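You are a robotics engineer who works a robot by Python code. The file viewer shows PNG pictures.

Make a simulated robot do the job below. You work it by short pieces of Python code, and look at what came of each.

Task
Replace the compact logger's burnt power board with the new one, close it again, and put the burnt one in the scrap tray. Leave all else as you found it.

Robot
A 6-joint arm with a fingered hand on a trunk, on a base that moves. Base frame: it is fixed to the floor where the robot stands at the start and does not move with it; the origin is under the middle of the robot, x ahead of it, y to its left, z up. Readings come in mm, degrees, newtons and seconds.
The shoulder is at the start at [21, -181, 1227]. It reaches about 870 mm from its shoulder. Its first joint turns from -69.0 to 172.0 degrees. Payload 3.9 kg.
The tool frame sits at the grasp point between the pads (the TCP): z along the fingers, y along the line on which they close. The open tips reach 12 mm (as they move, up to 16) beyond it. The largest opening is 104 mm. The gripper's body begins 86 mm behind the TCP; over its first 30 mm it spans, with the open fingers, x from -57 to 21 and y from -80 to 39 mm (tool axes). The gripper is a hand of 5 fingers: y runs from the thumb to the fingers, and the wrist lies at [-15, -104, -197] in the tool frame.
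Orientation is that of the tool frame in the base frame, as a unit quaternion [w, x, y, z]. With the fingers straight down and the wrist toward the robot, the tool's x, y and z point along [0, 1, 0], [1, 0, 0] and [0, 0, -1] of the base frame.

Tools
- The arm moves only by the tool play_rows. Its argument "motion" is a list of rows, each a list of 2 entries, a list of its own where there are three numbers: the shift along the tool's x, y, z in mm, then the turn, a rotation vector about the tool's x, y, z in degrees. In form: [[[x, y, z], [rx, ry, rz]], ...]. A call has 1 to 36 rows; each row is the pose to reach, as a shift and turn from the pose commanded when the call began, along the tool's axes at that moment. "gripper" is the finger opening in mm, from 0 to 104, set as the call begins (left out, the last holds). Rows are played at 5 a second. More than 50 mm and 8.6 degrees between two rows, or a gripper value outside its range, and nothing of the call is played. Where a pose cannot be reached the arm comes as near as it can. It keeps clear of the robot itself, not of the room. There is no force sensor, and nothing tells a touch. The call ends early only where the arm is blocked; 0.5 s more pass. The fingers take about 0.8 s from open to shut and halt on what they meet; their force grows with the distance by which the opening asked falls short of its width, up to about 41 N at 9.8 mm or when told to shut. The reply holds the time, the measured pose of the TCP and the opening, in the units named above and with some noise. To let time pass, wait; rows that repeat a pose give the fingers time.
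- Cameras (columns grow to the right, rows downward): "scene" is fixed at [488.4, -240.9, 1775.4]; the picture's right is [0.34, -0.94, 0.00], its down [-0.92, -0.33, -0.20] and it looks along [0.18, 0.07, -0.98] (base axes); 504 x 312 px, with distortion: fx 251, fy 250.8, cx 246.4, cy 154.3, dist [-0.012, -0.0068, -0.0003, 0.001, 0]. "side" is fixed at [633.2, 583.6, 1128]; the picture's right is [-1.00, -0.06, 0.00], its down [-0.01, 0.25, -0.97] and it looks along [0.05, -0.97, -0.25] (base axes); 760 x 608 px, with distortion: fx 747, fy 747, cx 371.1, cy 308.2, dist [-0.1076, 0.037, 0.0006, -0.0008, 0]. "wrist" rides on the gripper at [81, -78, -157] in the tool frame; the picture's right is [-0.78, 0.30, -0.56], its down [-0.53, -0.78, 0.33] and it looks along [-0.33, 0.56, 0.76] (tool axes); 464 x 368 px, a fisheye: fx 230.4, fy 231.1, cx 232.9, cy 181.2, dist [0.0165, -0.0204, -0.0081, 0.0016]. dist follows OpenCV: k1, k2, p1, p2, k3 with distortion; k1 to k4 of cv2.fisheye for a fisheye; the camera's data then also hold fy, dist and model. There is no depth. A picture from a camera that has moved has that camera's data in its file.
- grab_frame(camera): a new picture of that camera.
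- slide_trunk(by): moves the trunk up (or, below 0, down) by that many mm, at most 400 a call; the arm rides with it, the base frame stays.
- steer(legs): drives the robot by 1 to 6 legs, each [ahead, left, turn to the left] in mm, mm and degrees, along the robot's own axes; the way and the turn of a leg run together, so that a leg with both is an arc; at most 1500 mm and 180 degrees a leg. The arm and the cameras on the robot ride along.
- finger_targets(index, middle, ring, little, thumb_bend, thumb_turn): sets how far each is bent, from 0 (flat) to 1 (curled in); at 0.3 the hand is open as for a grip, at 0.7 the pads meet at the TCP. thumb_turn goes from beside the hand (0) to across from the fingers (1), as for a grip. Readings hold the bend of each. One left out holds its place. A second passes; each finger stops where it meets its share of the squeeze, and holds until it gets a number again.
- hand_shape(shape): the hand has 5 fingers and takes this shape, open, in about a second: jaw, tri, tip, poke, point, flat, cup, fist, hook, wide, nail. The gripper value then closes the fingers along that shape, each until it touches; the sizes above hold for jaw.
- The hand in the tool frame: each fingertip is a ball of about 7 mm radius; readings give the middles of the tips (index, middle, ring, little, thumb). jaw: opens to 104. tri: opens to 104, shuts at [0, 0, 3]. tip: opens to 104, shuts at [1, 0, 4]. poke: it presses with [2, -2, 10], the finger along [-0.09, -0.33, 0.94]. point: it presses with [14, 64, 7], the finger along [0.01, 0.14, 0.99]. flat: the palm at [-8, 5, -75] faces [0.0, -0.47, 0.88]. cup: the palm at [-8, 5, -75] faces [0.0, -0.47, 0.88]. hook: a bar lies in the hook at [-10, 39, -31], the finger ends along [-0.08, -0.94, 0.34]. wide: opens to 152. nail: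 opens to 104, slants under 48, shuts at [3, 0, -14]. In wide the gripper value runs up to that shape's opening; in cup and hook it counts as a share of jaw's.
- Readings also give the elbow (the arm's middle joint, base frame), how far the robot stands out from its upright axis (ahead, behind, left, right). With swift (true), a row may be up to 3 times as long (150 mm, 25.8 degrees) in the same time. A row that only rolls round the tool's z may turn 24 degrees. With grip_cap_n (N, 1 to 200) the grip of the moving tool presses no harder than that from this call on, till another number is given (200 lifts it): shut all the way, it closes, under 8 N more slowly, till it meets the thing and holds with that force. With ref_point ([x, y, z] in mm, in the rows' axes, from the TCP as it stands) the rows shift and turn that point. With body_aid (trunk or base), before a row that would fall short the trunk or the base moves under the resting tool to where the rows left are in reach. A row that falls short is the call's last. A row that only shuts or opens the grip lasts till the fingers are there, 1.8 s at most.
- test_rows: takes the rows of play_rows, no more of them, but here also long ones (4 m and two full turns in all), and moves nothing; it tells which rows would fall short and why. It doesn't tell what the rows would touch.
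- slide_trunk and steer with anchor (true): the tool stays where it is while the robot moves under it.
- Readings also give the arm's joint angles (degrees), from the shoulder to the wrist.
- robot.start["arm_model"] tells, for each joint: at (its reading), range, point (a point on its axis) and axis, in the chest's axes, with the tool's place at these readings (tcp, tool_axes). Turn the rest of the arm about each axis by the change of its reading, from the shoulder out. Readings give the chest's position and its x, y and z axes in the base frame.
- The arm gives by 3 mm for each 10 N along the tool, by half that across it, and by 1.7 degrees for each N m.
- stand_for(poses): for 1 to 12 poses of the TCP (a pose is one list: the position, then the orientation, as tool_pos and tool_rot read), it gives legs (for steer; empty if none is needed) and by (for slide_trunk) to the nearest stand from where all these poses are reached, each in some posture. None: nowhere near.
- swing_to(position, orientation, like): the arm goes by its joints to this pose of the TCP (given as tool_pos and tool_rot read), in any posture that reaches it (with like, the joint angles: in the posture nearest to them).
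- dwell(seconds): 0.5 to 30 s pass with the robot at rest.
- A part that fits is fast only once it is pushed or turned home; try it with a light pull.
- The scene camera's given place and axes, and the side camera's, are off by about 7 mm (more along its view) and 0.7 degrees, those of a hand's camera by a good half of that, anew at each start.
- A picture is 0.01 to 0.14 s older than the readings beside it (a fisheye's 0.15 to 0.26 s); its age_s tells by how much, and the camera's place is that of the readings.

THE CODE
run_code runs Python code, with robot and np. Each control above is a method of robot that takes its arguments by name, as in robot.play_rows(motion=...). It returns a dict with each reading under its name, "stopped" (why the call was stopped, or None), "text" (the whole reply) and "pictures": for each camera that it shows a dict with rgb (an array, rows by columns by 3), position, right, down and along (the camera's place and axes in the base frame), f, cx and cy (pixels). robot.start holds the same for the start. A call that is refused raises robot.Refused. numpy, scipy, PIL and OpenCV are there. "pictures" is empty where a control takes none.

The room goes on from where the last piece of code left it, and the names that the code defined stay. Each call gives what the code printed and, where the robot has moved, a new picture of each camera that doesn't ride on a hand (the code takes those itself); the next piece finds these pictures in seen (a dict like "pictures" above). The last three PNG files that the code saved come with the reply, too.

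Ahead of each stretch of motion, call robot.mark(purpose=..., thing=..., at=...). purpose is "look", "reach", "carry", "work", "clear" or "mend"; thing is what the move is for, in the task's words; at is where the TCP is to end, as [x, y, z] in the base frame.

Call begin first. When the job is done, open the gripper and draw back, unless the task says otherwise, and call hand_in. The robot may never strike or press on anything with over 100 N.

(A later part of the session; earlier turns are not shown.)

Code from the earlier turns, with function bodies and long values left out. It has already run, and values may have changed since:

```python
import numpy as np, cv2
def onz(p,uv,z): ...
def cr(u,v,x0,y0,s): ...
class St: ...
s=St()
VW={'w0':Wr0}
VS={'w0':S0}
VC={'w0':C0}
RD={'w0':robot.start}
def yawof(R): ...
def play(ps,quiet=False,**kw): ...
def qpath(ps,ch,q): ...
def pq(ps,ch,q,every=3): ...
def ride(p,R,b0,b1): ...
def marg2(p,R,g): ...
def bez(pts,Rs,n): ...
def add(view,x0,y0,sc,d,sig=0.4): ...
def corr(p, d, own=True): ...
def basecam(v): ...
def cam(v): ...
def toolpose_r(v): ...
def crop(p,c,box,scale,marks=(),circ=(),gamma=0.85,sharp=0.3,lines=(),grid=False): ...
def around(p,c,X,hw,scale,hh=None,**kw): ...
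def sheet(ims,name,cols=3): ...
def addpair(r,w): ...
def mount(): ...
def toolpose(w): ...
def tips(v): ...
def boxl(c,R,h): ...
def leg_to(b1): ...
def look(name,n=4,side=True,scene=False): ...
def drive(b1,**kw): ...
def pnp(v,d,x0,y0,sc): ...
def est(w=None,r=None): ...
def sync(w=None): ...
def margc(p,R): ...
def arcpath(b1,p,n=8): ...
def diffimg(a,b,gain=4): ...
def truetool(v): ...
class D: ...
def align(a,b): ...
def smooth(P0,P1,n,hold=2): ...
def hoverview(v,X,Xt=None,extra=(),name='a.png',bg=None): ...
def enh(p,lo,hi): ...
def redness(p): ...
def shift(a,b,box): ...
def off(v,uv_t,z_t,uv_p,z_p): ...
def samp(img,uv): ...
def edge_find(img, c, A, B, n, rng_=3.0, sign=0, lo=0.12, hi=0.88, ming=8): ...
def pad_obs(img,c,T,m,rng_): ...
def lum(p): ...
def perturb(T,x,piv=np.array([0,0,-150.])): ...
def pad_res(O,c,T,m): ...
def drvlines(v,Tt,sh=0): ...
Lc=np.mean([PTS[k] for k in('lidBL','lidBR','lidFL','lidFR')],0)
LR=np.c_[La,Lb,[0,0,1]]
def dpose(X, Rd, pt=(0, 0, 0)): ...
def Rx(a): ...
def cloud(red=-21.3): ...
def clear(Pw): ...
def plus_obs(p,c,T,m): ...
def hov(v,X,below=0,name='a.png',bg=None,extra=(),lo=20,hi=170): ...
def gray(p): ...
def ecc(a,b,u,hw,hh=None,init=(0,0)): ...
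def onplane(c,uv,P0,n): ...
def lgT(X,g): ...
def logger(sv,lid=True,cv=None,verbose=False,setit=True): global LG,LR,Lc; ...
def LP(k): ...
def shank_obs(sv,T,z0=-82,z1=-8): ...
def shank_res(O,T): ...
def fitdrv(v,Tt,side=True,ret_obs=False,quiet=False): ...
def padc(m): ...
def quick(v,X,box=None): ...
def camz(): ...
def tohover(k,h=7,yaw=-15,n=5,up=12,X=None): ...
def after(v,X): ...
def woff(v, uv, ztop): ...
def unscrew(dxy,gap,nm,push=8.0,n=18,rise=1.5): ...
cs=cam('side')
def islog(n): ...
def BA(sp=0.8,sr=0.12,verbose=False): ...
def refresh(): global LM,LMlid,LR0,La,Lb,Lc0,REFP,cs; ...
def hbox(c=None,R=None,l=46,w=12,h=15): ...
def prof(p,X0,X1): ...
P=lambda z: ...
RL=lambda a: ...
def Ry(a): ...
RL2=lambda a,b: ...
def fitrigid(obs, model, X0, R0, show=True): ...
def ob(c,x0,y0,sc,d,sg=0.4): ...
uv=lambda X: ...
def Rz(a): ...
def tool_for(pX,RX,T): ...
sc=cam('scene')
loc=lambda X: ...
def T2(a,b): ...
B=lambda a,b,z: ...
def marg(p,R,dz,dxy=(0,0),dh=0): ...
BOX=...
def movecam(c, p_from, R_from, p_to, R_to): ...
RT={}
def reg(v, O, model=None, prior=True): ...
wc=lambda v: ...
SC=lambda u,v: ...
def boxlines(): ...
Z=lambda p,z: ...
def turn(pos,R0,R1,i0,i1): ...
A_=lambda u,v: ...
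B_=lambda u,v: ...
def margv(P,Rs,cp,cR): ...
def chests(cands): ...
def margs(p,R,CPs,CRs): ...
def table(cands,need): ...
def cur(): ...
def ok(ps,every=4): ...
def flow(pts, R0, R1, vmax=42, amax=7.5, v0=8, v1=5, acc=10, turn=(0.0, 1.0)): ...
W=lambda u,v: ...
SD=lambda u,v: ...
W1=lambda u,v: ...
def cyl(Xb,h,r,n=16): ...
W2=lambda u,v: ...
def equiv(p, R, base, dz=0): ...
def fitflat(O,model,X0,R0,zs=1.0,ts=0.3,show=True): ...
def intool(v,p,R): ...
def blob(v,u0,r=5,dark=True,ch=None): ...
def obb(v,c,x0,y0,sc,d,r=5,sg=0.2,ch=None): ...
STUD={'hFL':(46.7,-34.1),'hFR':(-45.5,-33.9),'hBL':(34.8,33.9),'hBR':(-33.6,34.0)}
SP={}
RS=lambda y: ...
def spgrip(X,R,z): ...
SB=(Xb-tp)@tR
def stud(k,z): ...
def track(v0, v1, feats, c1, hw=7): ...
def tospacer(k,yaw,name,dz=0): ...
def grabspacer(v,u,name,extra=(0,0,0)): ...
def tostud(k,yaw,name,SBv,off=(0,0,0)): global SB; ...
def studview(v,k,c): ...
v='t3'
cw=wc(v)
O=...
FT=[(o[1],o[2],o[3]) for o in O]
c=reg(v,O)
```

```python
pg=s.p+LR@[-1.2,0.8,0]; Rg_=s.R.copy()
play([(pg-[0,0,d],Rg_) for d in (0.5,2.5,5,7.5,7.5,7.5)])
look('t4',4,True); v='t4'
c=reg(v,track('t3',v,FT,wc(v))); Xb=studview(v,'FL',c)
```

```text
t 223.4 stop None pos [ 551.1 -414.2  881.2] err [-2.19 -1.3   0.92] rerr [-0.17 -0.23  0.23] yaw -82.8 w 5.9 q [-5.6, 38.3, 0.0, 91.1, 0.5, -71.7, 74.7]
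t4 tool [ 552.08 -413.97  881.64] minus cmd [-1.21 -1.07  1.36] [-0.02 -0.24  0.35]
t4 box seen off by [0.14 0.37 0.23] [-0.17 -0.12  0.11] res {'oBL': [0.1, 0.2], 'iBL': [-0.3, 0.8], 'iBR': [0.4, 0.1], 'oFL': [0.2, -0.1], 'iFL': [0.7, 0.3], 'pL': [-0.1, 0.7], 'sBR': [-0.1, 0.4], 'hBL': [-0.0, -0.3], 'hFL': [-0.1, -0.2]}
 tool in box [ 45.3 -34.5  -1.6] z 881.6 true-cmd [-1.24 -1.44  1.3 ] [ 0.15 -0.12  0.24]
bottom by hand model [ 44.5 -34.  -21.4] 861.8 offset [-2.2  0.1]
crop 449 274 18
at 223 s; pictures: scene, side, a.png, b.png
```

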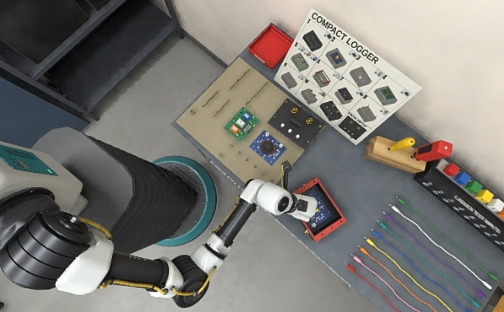

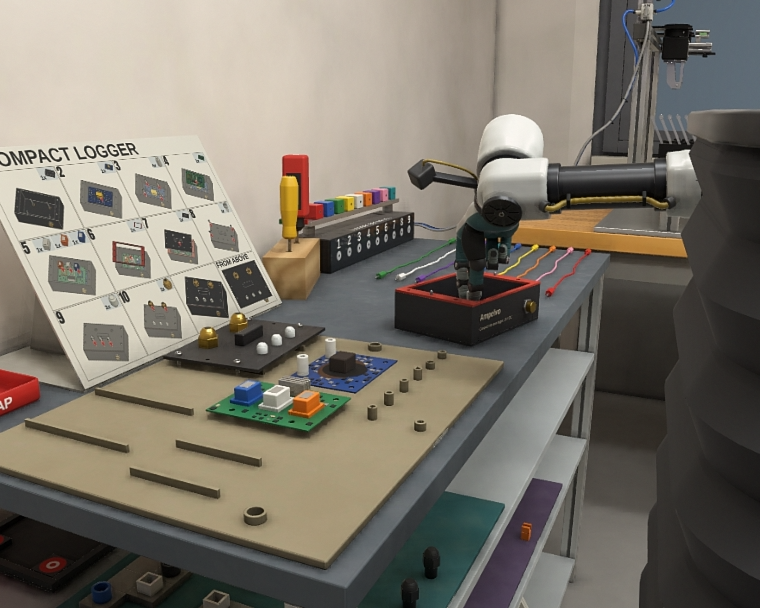

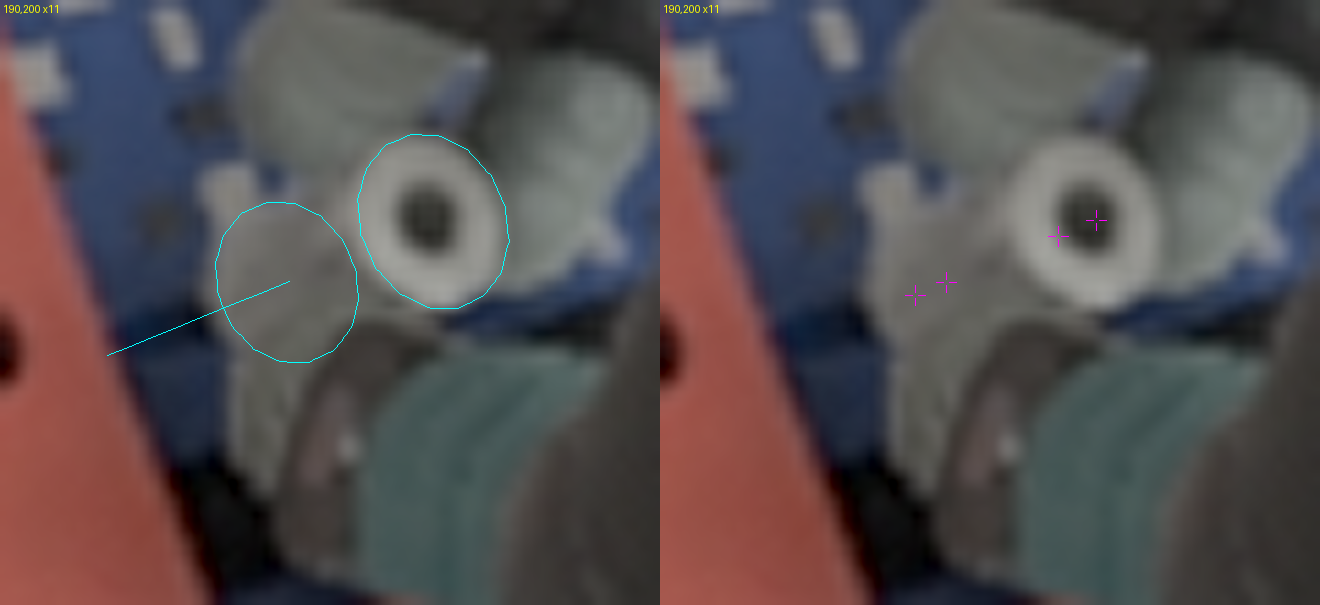

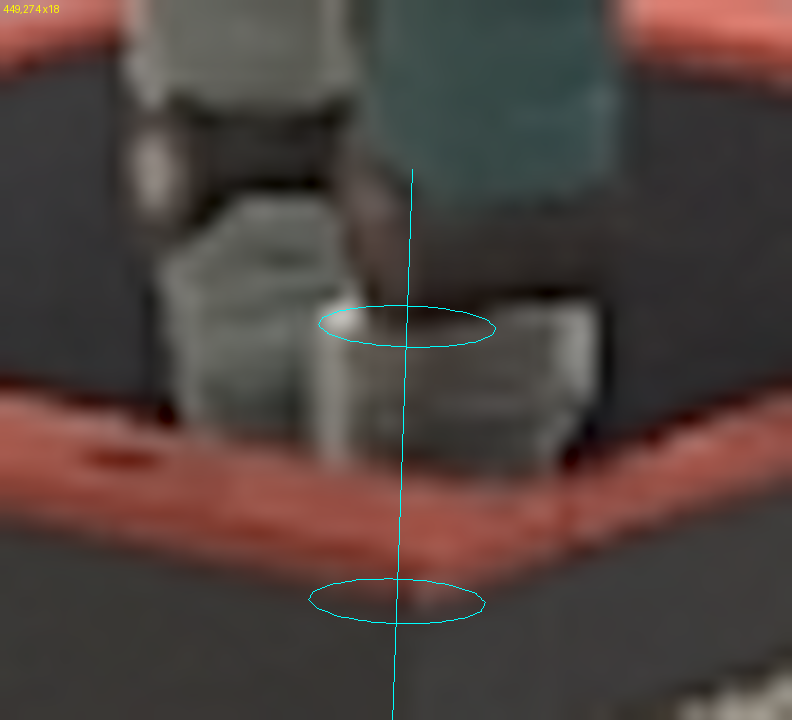

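```python
pg=s.p+LR@[1.2,0,0]
play([(pg-[0,0,d],Rg_) for d in (0,1.5,3.2,3.2,3.2)])
look('t5',4,True); v='t5'
c=reg(v,track('t3',v,FT,wc(v))); Xb=studview(v,'FL',c)
```

```text
t 224.5 stop None pos [ 552.6 -414.1  877.9] err [-1.43 -2.14  0.82] rerr [-0.17 -0.23  0.23] yaw -82.8 w 5.9 q [-5.1, 37.6, 0.0, 90.3, -0.1, -71.4, 74.4]
t5 tool [ 552.7  -413.4   877.11] minus cmd [-1.33 -1.44  0.04] [-0.05 -0.14  0.21]
t5 box seen off by [-0.65  0.64 -0.46] [-0.23 -0.07  0.03] res {'oBL': [-0.0, 0.2], 'iBL': [-0.3, 0.4], 'iBR': [0.6, -0.0], 'oFL': [0.4, 0.1], 'iFL': [0.6, 0.1], 'pL': [0.1, 0.6], 'sBR': [-0.5, 0.7], 'hBL': [0.0, -0.3], 'hFL': [-0.2, -0.2]}
 tool in box [ 46.4 -33.7  -5.4] z 877.8 true-cmd [-0.66 -2.06  0.72] [ 0.18 -0.07  0.18]
bottom by hand model [ 45.5 -33.2 -25.2] 858.0 offset [-1.2  0.9]
crop 449 274 18
at 225 s; pictures: scene, side, a.png, b.png
```

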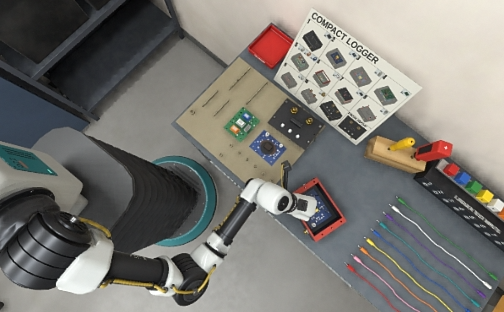

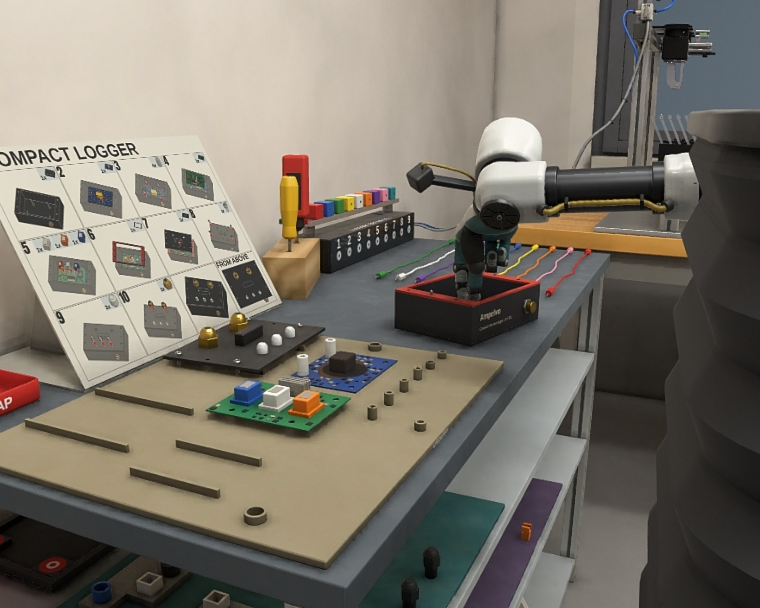

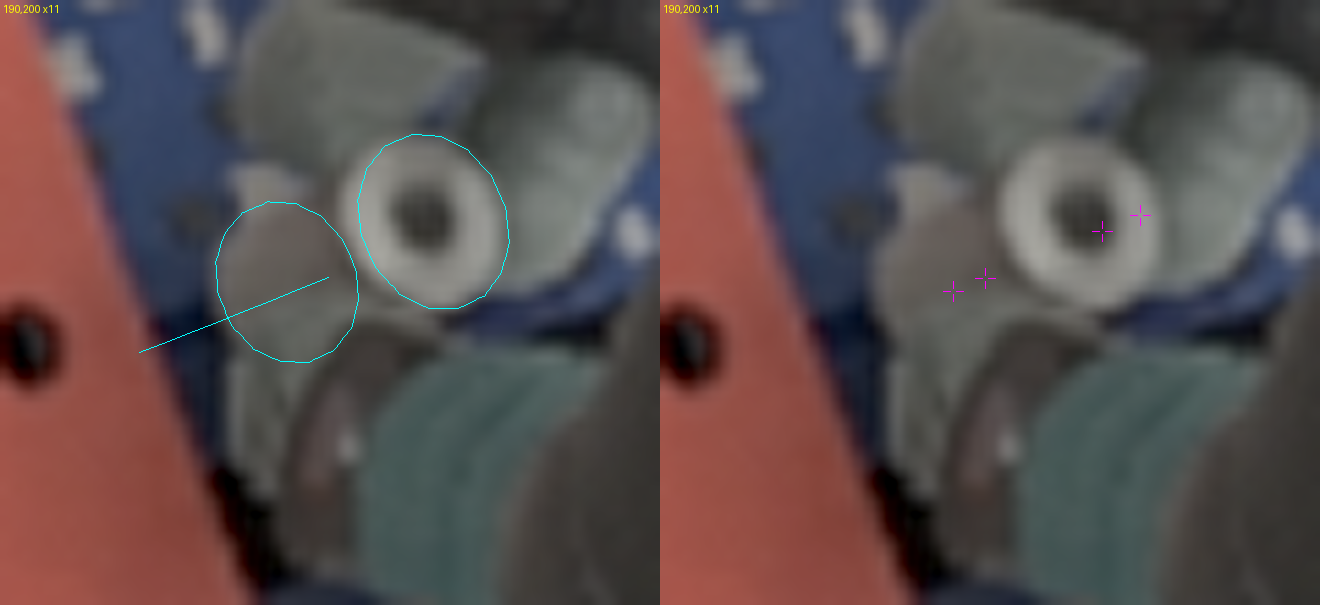

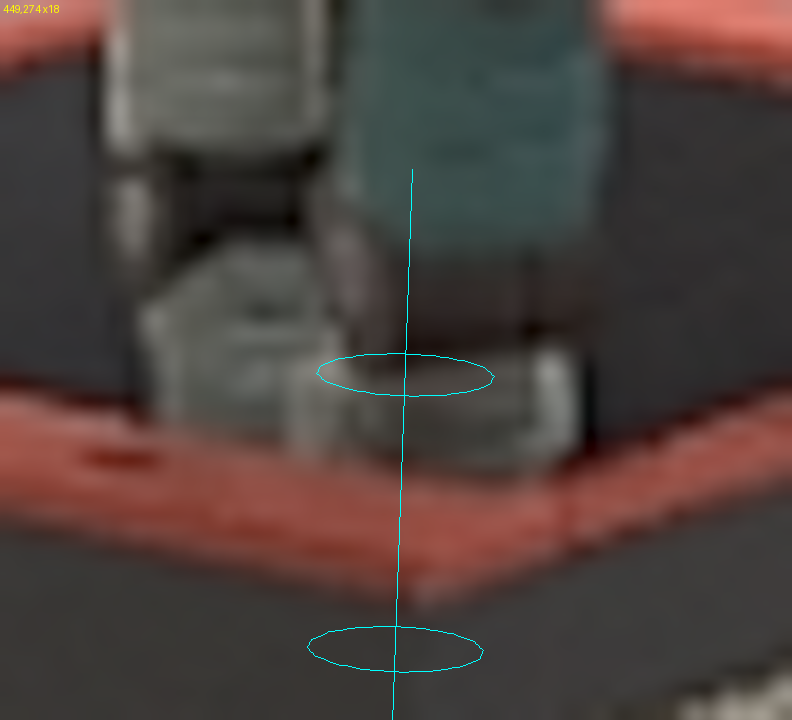

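```python
robot.mark(purpose='clear',thing='spacer',at=s.p.round(1).tolist())
play([(s.p.copy(),Rg_)]*1,gripper=14)
look('t6',3,True); v='t6'
c=reg(v,track('t3',v,FT,wc(v)))
im=crop(VW[v],c,(180,195,255,260),11,gamma=0.7,sharp=0.6,marks=[stud('FL',z) for z in (833,854.8,865)])
tospacer('BL',-80,'u1',dz=0.5)
sheet([im,around(VC['u1'],sc,Lc+[0,0,-25],32,11,32,gamma=0.7)],'c.png',2)
```

```text
t 225.8 stop None pos [ 552.6 -413.9  877.9] err [-1.43 -1.94  0.82] rerr [-0.06 -0.1   0.34] yaw -82.7 w 13.4 q [-5.1, 37.6, 0.0, 90.3, -0.1, -71.4, 74.4]
t6 tool [ 552.74 -413.19  877.19] minus cmd [-1.28 -1.23  0.11] [-0.04 -0.15  0.23]
t6 box seen off by [-0.86  0.79 -0.45] [-0.13 -0.16  0.02] res {'oBL': [0.0, 0.2], 'iBL': [-0.3, 0.4], 'iBR': [0.4, 0.1], 'oFL': [0.3, 0.3], 'iFL': [1.2, -0.1], 'pL': [-0.1, 0.8], 'sBL': [-0.4, 0.4], 'hBL': [0.0, -0.3], 'hFL': [-0.1, -0.2]}
 tool in box [ 46.6 -33.5  -5.4] z 877.8 true-cmd [-0.43 -2.01  0.69] [0.09 0.01 0.21]
min margin 21 end q [ 20.  -2.  71. -38. -75.  69.] max dq 7.0 every row is in reach
t 226.7 stop None pos [ 554.3 -412.5  898.1] err [ 0.27 -0.54  0.1 ] rerr [-0.16 -0.34  0.12] yaw -82.9 w 13.4 q [-5.8, 39.9, 0.0, 94.1, 2.0, -74.7, 75.2]
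t 229.6 stop None pos [ 755.9 -222.   866.4] err [-0.98 -2.18 -0.6 ] rerr [-0.2   0.16  0.21] yaw -79.8 w 26.2 q [20.1, -2.5, 0.0, 71.1, -38.5, -75.0, 68.6]
u1 tool [ 755.16 -222.13  866.79] minus cmd [-1.71 -2.31 -0.21] [-0.2   0.12  0.09]
crop 262 320 12
crop 282 176 14
crop 282 176 11
at 230 s; pictures: scene, side, a.png, b.png, c.png
```

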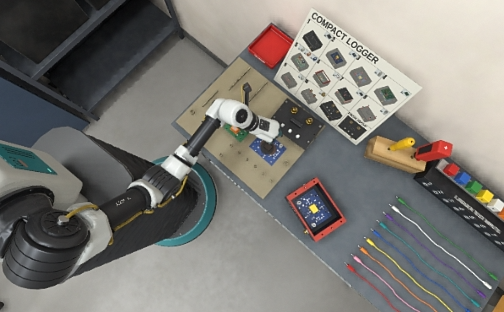

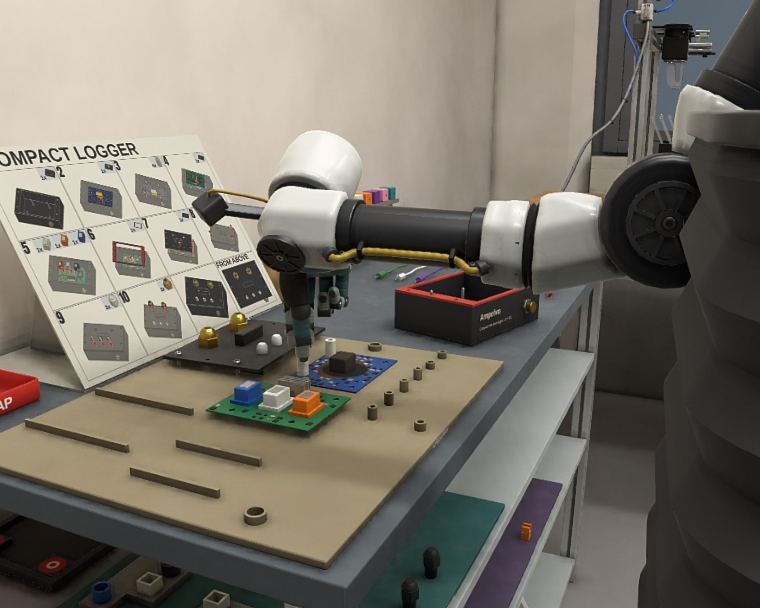

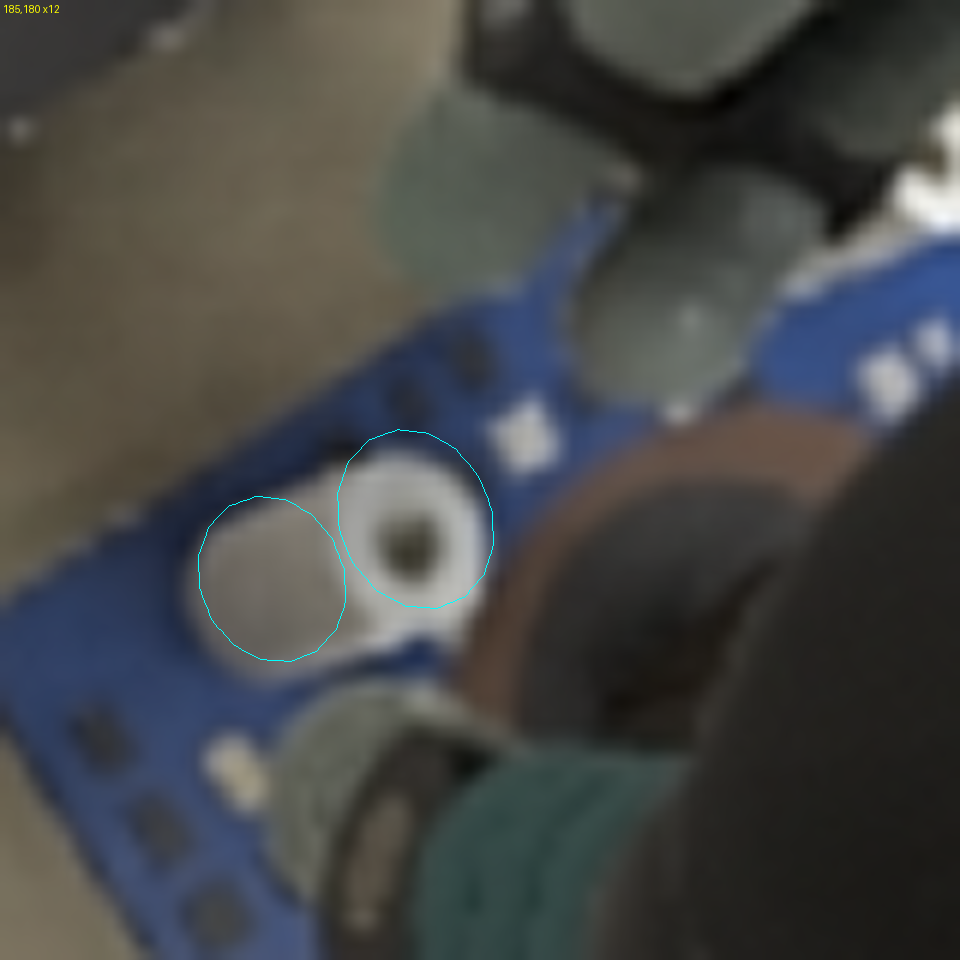

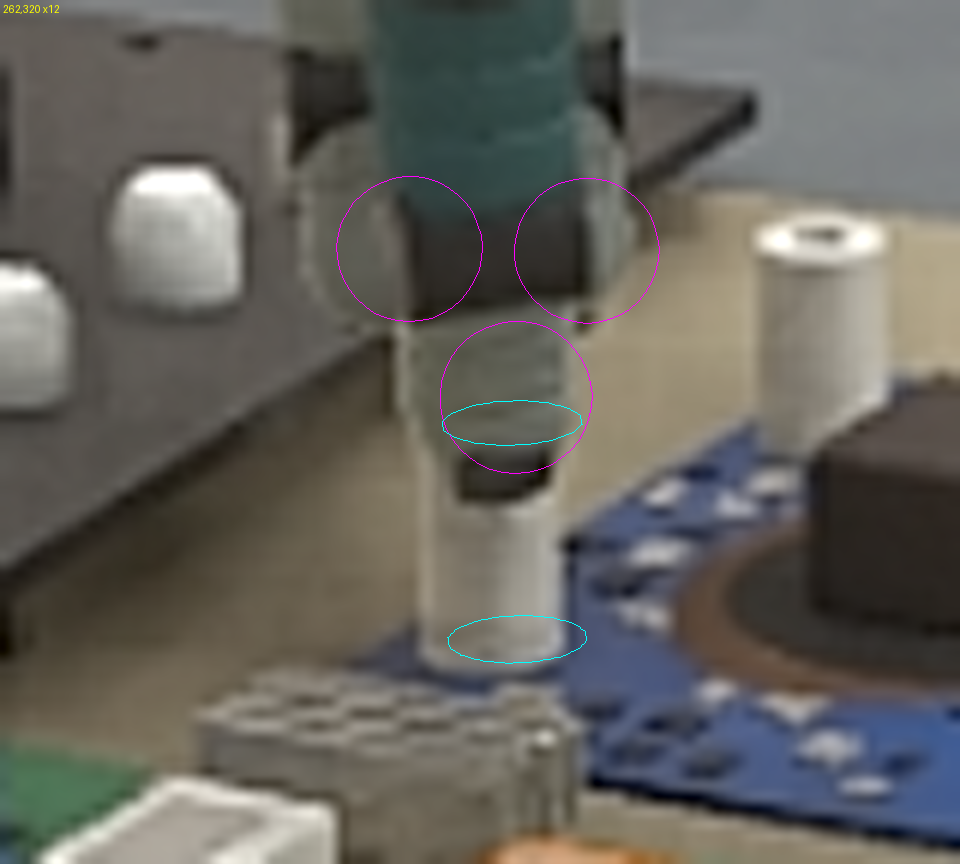

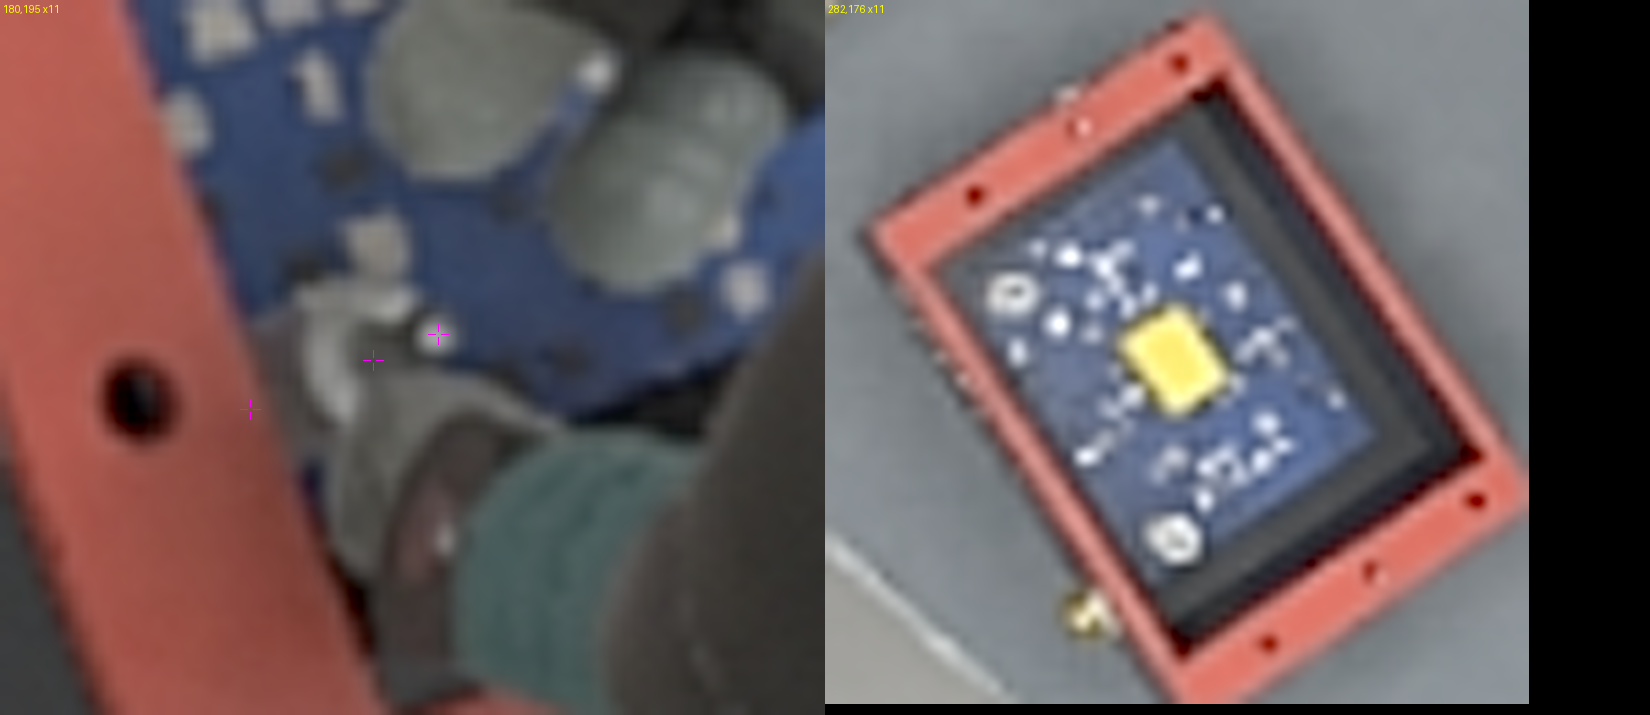

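```python
grabspacer('u1',cr(407,545,185,180,12),'u2')
```

```text
spacer in tool [-0.4 -0.5 14.8]
t 230.7 stop None pos [ 757.7 -219.6  848.7] err [ 1.24 -1.63 -0.71] rerr [-0.31  0.15  0.09] yaw -79.9 w 26.2 q [19.8, -2.7, 0.0, 67.9, -39.5, -72.4, 70.9]
u2a tool [ 756.46 -219.19  848.75] minus cmd [-0.   -1.22 -0.66] [-0.26  0.09  0.1 ]
t 232.2 stop None pos [ 757.7 -219.4  848.8] err [ 1.24 -1.43 -0.61] rerr [-0.19  0.05  0.1 ] yaw -79.9 w 7.1 q [19.8, -2.7, 0.0, 68.0, -39.4, -72.4, 70.9]
t 233.2 stop None pos [ 757.5 -219.5  874.4] err [ 1.04 -1.53 -1.01] rerr [-0.19  0.05  0.1 ] yaw -79.9 w 7.1 q [20.1, -2.8, 0.0, 72.4, -38.6, -76.1, 67.8]
[[8.9, 10.2, 5.1], [-8.3, 10.2, 4.5], [-24.8, -6.9, -55.9], [-36.2, -8.2, -62.2], [0.1, -11.6, 3.4]]
u2 tool [ 757.63 -219.39  873.37] minus cmd [ 1.17 -1.42 -2.04] [-0.16  0.15  0.23]
crop 274 307 16
at 233 s; pictures: scene, side, a.png, b.png
```

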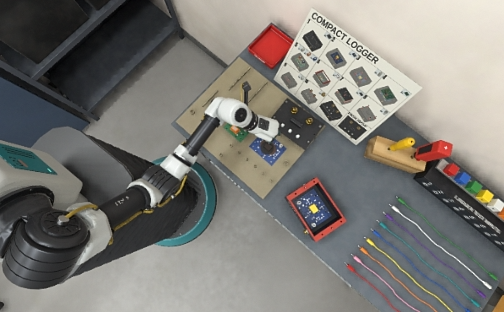

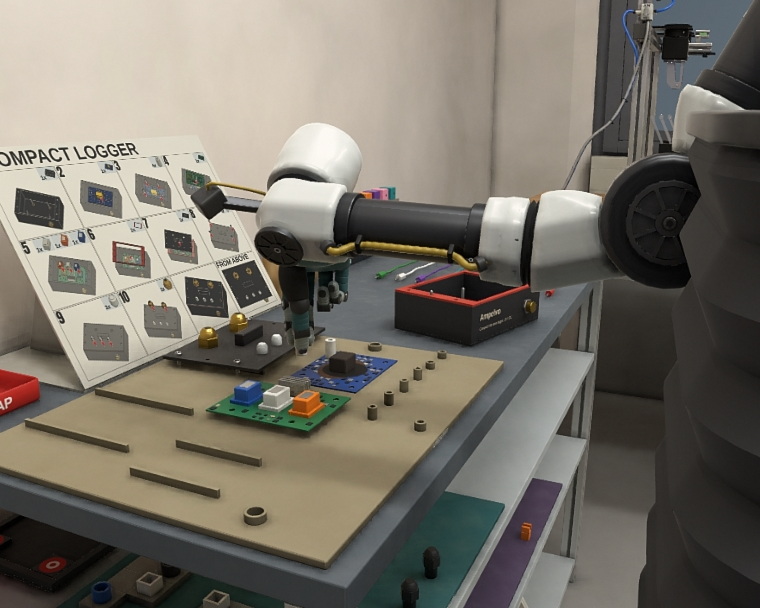

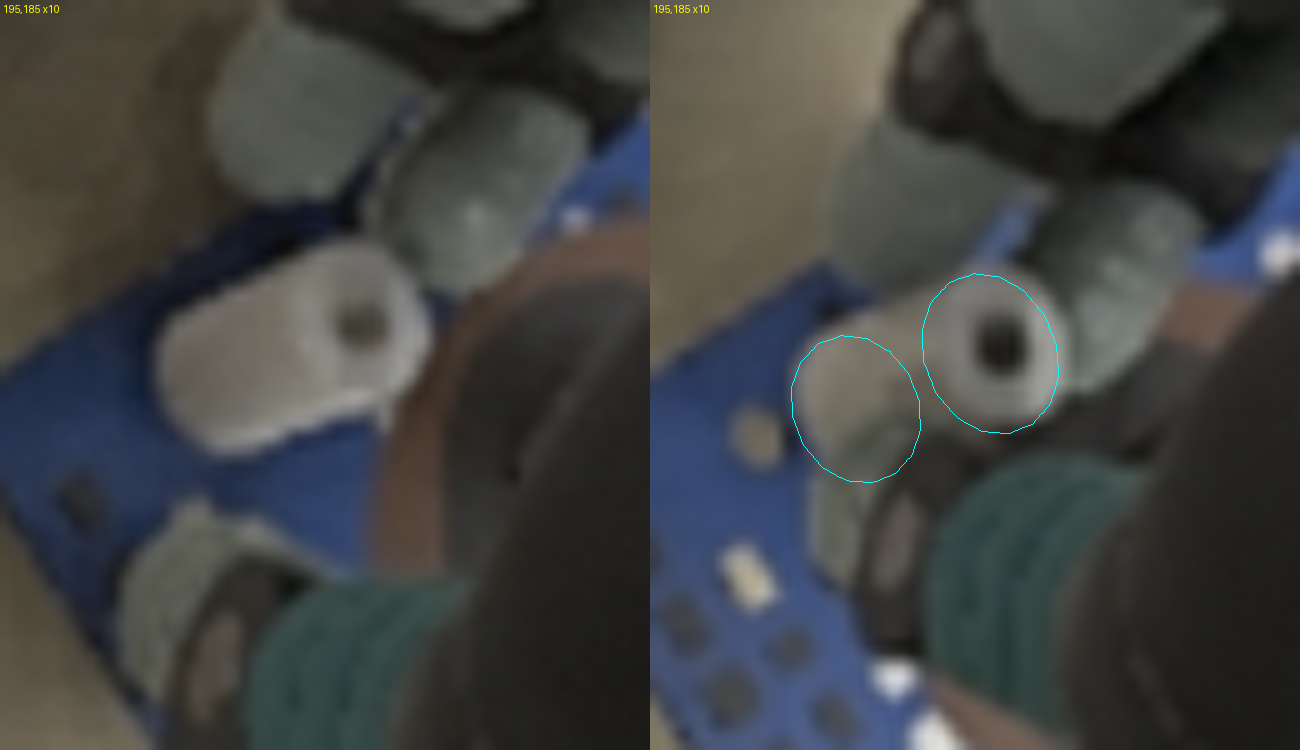

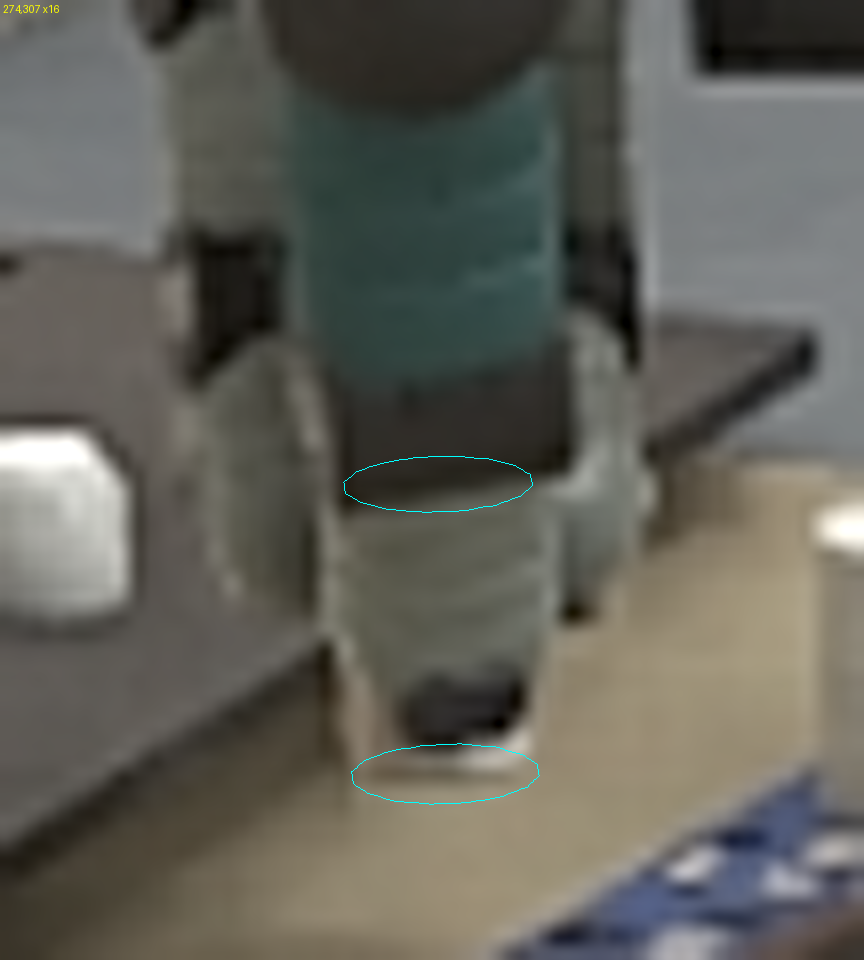

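```python
import inspect
print(s.p,yawof(s.R),SP,STUD)
```

```text
[ 756.46 -217.97  875.41] -79.99999999999999 {'BL': array([ 757.22, -221.79,  852.11]), 'BR': array([ 732.23, -284.65,  852.34]), 'FL': array([ 698.5 , -184.43,  852.44]), 'FR': array([ 664.27, -270.3 ,  852.39])} {'hFL': (46.7, -34.1), 'hFR': (-45.5, -33.9), 'hBL': (34.8, 33.9), 'hBR': (-33.6, 34.0)}
at 233 s; pictures: none, as the robot has not moved
```

```python
print([ (k,(np.round(loc(RT[k][0]),1))) for k in list(RT)[-6:]])
tostud('BL',-120,'u3',(-0.3,1.0,18.5),off=(0,0,1.0))
```

```text
[('s9', array([-47. , -32.8,  -8. ])), ('s10', array([-47.1, -33. ,  -7.8])), ('t3', array([ 48.5, -35.8,   5.2])), ('t4', array([ 45.3, -34.5,  -1.6])), ('t5', array([ 46.4, -33.7,  -5.4])), ('t6', array([ 46.6, -33.5,  -5.4]))]
[([322.0, 6.0], 893), ([302.0, 8.0], 910), ([268.0, 12.0], 923), ([229.0, 15.0], 930), ([189.0, 19.0], 933), ([150.0, 23.0], 934), ([112.0, 27.0], 932), ([80.0, 30.0], 928), ([56.0, 32.0], 920), ([41.0, 34.0], 907), ([37.0, 34.0], 895), ([36.0, 34.0], 888)]
min margin 20 end q [ 28.  26.  50. -16. -82.  93.] max dq 5.0 every row is in reach
t 236.8 stop None pos [ 599.5 -464.3  888. ] err [-1.11 -0.89 -0.45] rerr [-0.2  -0.25 -0.01] yaw -120.0 w 6.4 q [27.0, 26.9, 0.0, 54.9, -15.5, -84.7, 92.1]
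u3 tool [ 598.15 -464.12  889.61] minus cmd [-2.46 -0.71  1.15] [-0.17 -0.2  -0.06]
crop 408 261 16
at 237 s; pictures: scene, side, a.png, b.png
```

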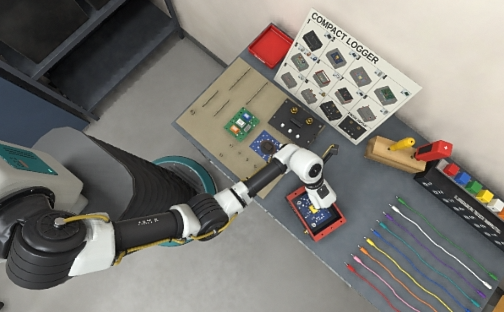

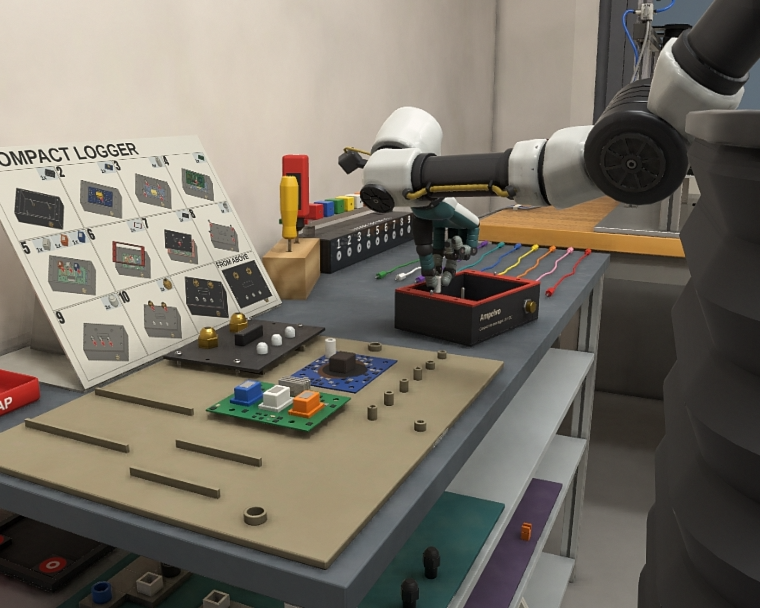

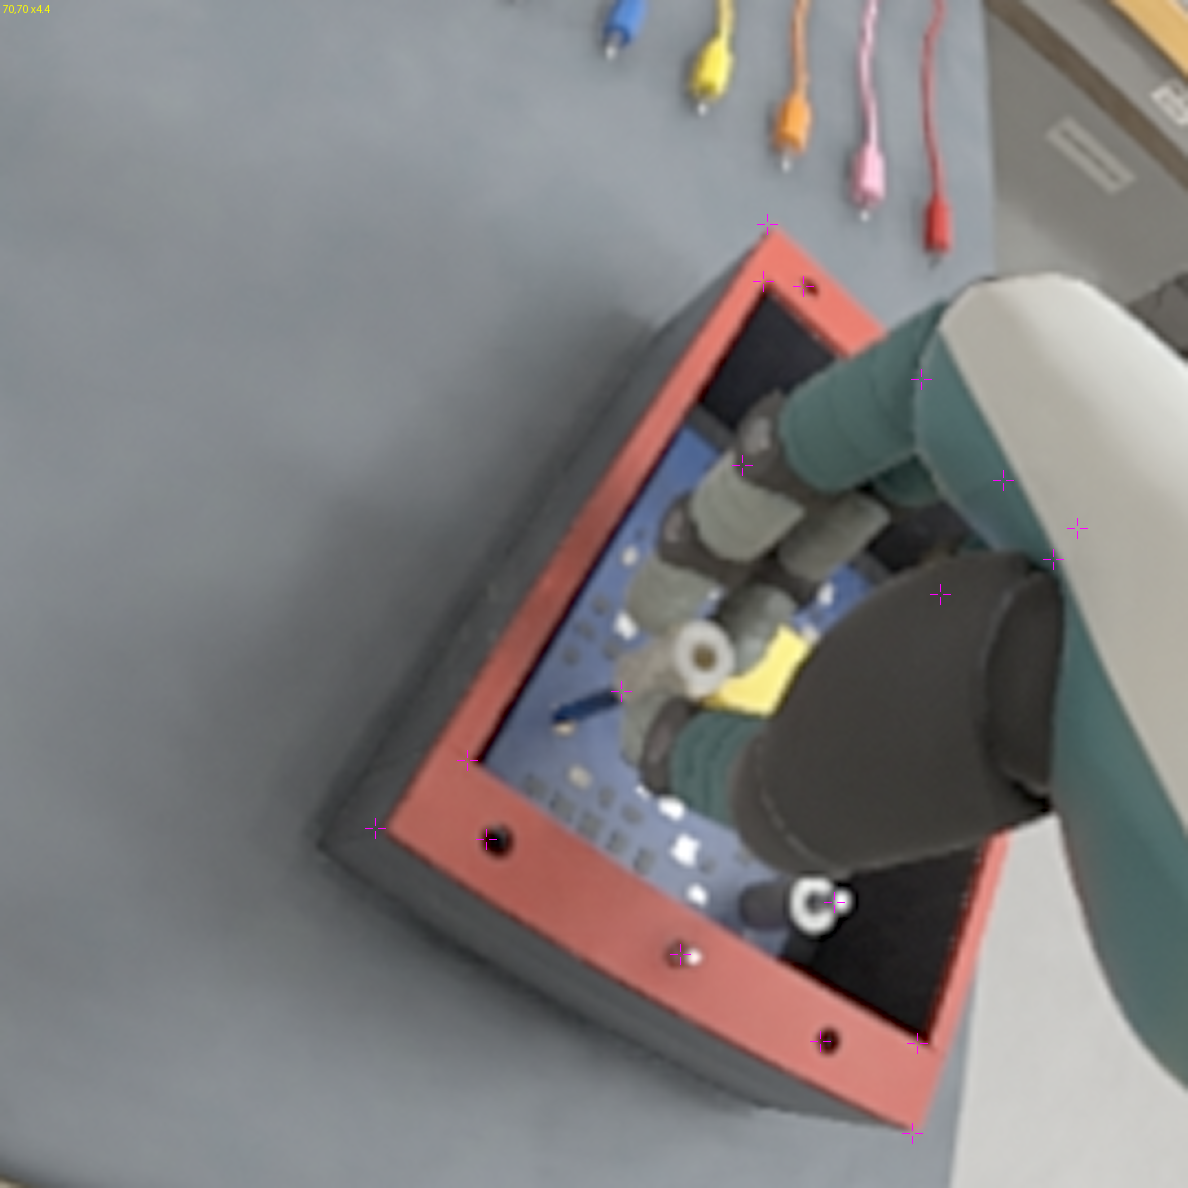

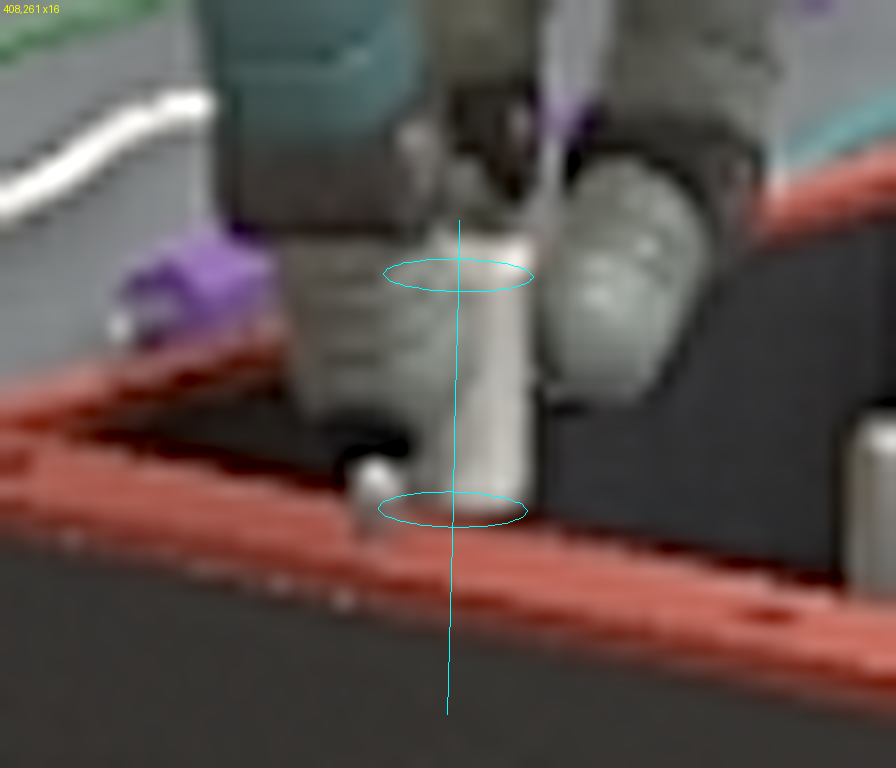

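```python
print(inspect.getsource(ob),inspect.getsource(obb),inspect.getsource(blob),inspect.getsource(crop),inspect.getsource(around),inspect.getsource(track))
print(BOX)
v='u3';c=wc(v)
O=ob(c,70,70,4.4,{'hBL':(497,840),'pL':(692,956),'hFL':(828,1041),'hBR':(810,288),'sFL':(841,902)},0.3)+ob(c,70,70,4.4,{'oBL':(384,829),'iBL':(477,762),'oFL':(920,1133),'iFL':(928,1044),'oBR':(774,225),'iBR':(767,289)},0.7)
c=reg(v,O); studview(v,'BL',c)
```

```text
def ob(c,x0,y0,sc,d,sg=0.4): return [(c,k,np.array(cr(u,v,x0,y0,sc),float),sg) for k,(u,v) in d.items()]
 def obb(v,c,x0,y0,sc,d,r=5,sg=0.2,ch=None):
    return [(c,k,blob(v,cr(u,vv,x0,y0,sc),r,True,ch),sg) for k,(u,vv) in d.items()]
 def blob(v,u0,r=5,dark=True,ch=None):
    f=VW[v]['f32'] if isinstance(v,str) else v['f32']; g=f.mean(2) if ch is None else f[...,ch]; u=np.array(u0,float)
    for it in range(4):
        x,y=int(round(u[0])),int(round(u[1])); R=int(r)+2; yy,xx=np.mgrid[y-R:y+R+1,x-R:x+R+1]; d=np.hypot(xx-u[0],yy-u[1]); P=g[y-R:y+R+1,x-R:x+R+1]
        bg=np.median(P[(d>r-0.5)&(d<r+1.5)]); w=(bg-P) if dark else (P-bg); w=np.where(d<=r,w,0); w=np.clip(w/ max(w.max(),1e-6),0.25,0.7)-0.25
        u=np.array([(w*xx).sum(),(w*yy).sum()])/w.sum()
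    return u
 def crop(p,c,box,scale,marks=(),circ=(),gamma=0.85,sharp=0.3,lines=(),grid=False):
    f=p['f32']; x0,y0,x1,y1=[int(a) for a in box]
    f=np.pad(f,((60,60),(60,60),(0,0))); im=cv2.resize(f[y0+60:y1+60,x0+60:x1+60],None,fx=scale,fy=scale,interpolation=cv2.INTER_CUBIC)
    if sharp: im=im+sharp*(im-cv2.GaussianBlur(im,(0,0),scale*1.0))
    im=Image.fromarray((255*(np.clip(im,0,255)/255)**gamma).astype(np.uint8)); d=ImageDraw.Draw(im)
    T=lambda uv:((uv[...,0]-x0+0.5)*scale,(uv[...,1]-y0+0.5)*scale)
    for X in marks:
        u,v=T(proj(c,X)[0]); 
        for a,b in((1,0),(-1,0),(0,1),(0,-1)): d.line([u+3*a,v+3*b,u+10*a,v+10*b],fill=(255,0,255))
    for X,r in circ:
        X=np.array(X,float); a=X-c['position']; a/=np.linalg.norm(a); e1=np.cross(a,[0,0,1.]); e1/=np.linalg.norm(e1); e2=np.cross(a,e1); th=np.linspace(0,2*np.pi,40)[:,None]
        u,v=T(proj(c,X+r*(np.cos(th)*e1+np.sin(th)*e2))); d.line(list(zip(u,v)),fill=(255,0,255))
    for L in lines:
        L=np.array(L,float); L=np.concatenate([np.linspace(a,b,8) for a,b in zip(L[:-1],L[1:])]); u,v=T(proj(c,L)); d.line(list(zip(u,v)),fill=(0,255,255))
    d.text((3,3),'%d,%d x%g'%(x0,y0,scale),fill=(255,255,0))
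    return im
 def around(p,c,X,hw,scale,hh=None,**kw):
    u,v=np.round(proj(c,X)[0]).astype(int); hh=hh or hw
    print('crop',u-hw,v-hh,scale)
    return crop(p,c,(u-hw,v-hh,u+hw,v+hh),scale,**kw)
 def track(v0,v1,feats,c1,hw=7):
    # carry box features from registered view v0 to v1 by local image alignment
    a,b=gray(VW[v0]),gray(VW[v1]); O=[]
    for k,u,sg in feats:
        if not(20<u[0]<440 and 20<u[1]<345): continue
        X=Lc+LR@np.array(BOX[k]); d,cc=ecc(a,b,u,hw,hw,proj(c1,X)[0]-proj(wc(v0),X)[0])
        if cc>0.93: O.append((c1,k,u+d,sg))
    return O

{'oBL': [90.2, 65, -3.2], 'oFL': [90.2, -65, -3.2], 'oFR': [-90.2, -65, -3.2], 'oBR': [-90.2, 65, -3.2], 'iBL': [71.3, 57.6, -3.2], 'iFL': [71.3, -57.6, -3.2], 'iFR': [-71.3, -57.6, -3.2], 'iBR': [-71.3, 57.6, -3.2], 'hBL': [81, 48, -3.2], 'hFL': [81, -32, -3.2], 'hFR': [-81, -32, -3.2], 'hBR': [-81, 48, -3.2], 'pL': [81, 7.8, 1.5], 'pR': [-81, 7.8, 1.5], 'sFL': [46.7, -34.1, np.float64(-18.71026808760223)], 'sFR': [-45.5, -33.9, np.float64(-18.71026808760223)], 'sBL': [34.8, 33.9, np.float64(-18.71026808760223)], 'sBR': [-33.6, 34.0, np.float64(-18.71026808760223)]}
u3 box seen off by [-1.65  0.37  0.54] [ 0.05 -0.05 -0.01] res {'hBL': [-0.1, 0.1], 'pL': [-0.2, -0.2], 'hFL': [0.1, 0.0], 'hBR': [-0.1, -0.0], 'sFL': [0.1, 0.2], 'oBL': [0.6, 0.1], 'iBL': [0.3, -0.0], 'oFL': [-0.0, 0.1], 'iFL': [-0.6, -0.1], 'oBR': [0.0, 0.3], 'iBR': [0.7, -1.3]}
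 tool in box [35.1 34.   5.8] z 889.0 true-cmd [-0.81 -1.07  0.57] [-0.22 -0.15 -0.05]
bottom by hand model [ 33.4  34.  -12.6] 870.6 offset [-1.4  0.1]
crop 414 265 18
at 237 s; pictures: a.png, b.png
```

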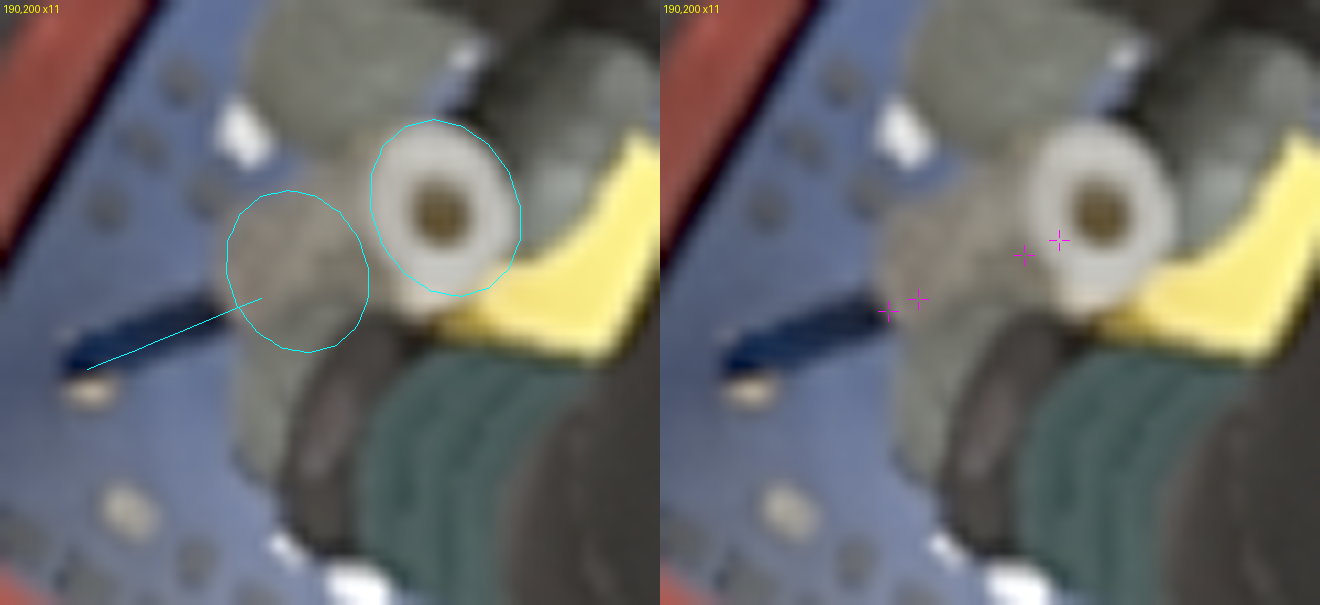

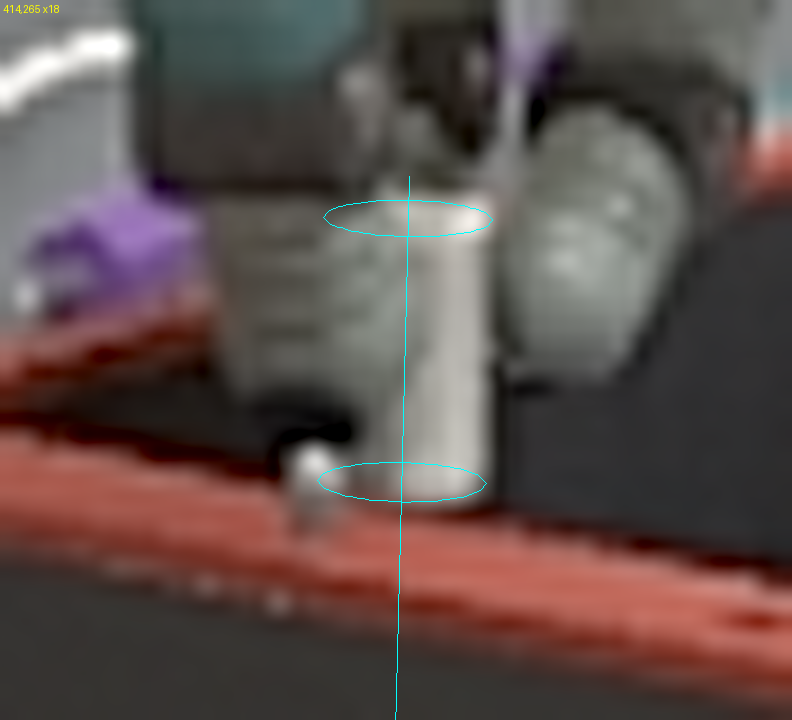

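```python
FE=[(o[1],o[2],o[3]) for o in O]
pe=s.p+LR@[1.0,0,0]+[0,0,-3.8]
robot.mark(purpose='carry',thing='spacer',at=(pe-[0,0,7]).round(1).tolist())
R=s.R.copy(); play([(pe+[0,0,2],R),(pe,R),(pe,R),(pe,R)])
look('u4',5,True); v='u4'
c=reg(v,track('u3',v,FE,wc(v))); studview(v,'BL',c)
```

```text
t 237.7 stop None pos [ 599.5 -464.   886.7] err [-1.72 -1.38  2.05] rerr [-0.2  -0.25 -0.01] yaw -120.0 w 6.4 q [27.1, 26.8, 0.0, 54.3, -15.7, -84.3, 92.3]
u4 tool [ 598.9  -462.63  885.53] minus cmd [-2.32 -0.01  0.88] [-0.2  -0.25 -0.05]
u4 box seen off by [-0.44  1.47 -0.73] [ 0.02 -0.06 -0.04] res {'hBL': [-0.1, 0.1], 'pL': [-0.1, -0.2], 'hFL': [0.1, -0.1], 'hBR': [-0.1, 0.0], 'sFL': [0.1, 0.2], 'oBL': [0.6, -0.0], 'iBL': [0.2, 0.0], 'iFL': [-0.6, -0.0], 'oBR': [0.1, 0.1], 'iBR': [0.8, -1.4]}
 tool in box [35.2 33.4  3. ] z 886.2 true-cmd [-1.88 -1.45  1.55] [-0.22 -0.2  -0.01]
bottom by hand model [ 33.5  33.4 -15.5] 867.8 offset [-1.3 -0.5]
crop 414 265 18
at 238 s; pictures: scene, side, a.png, b.png
```

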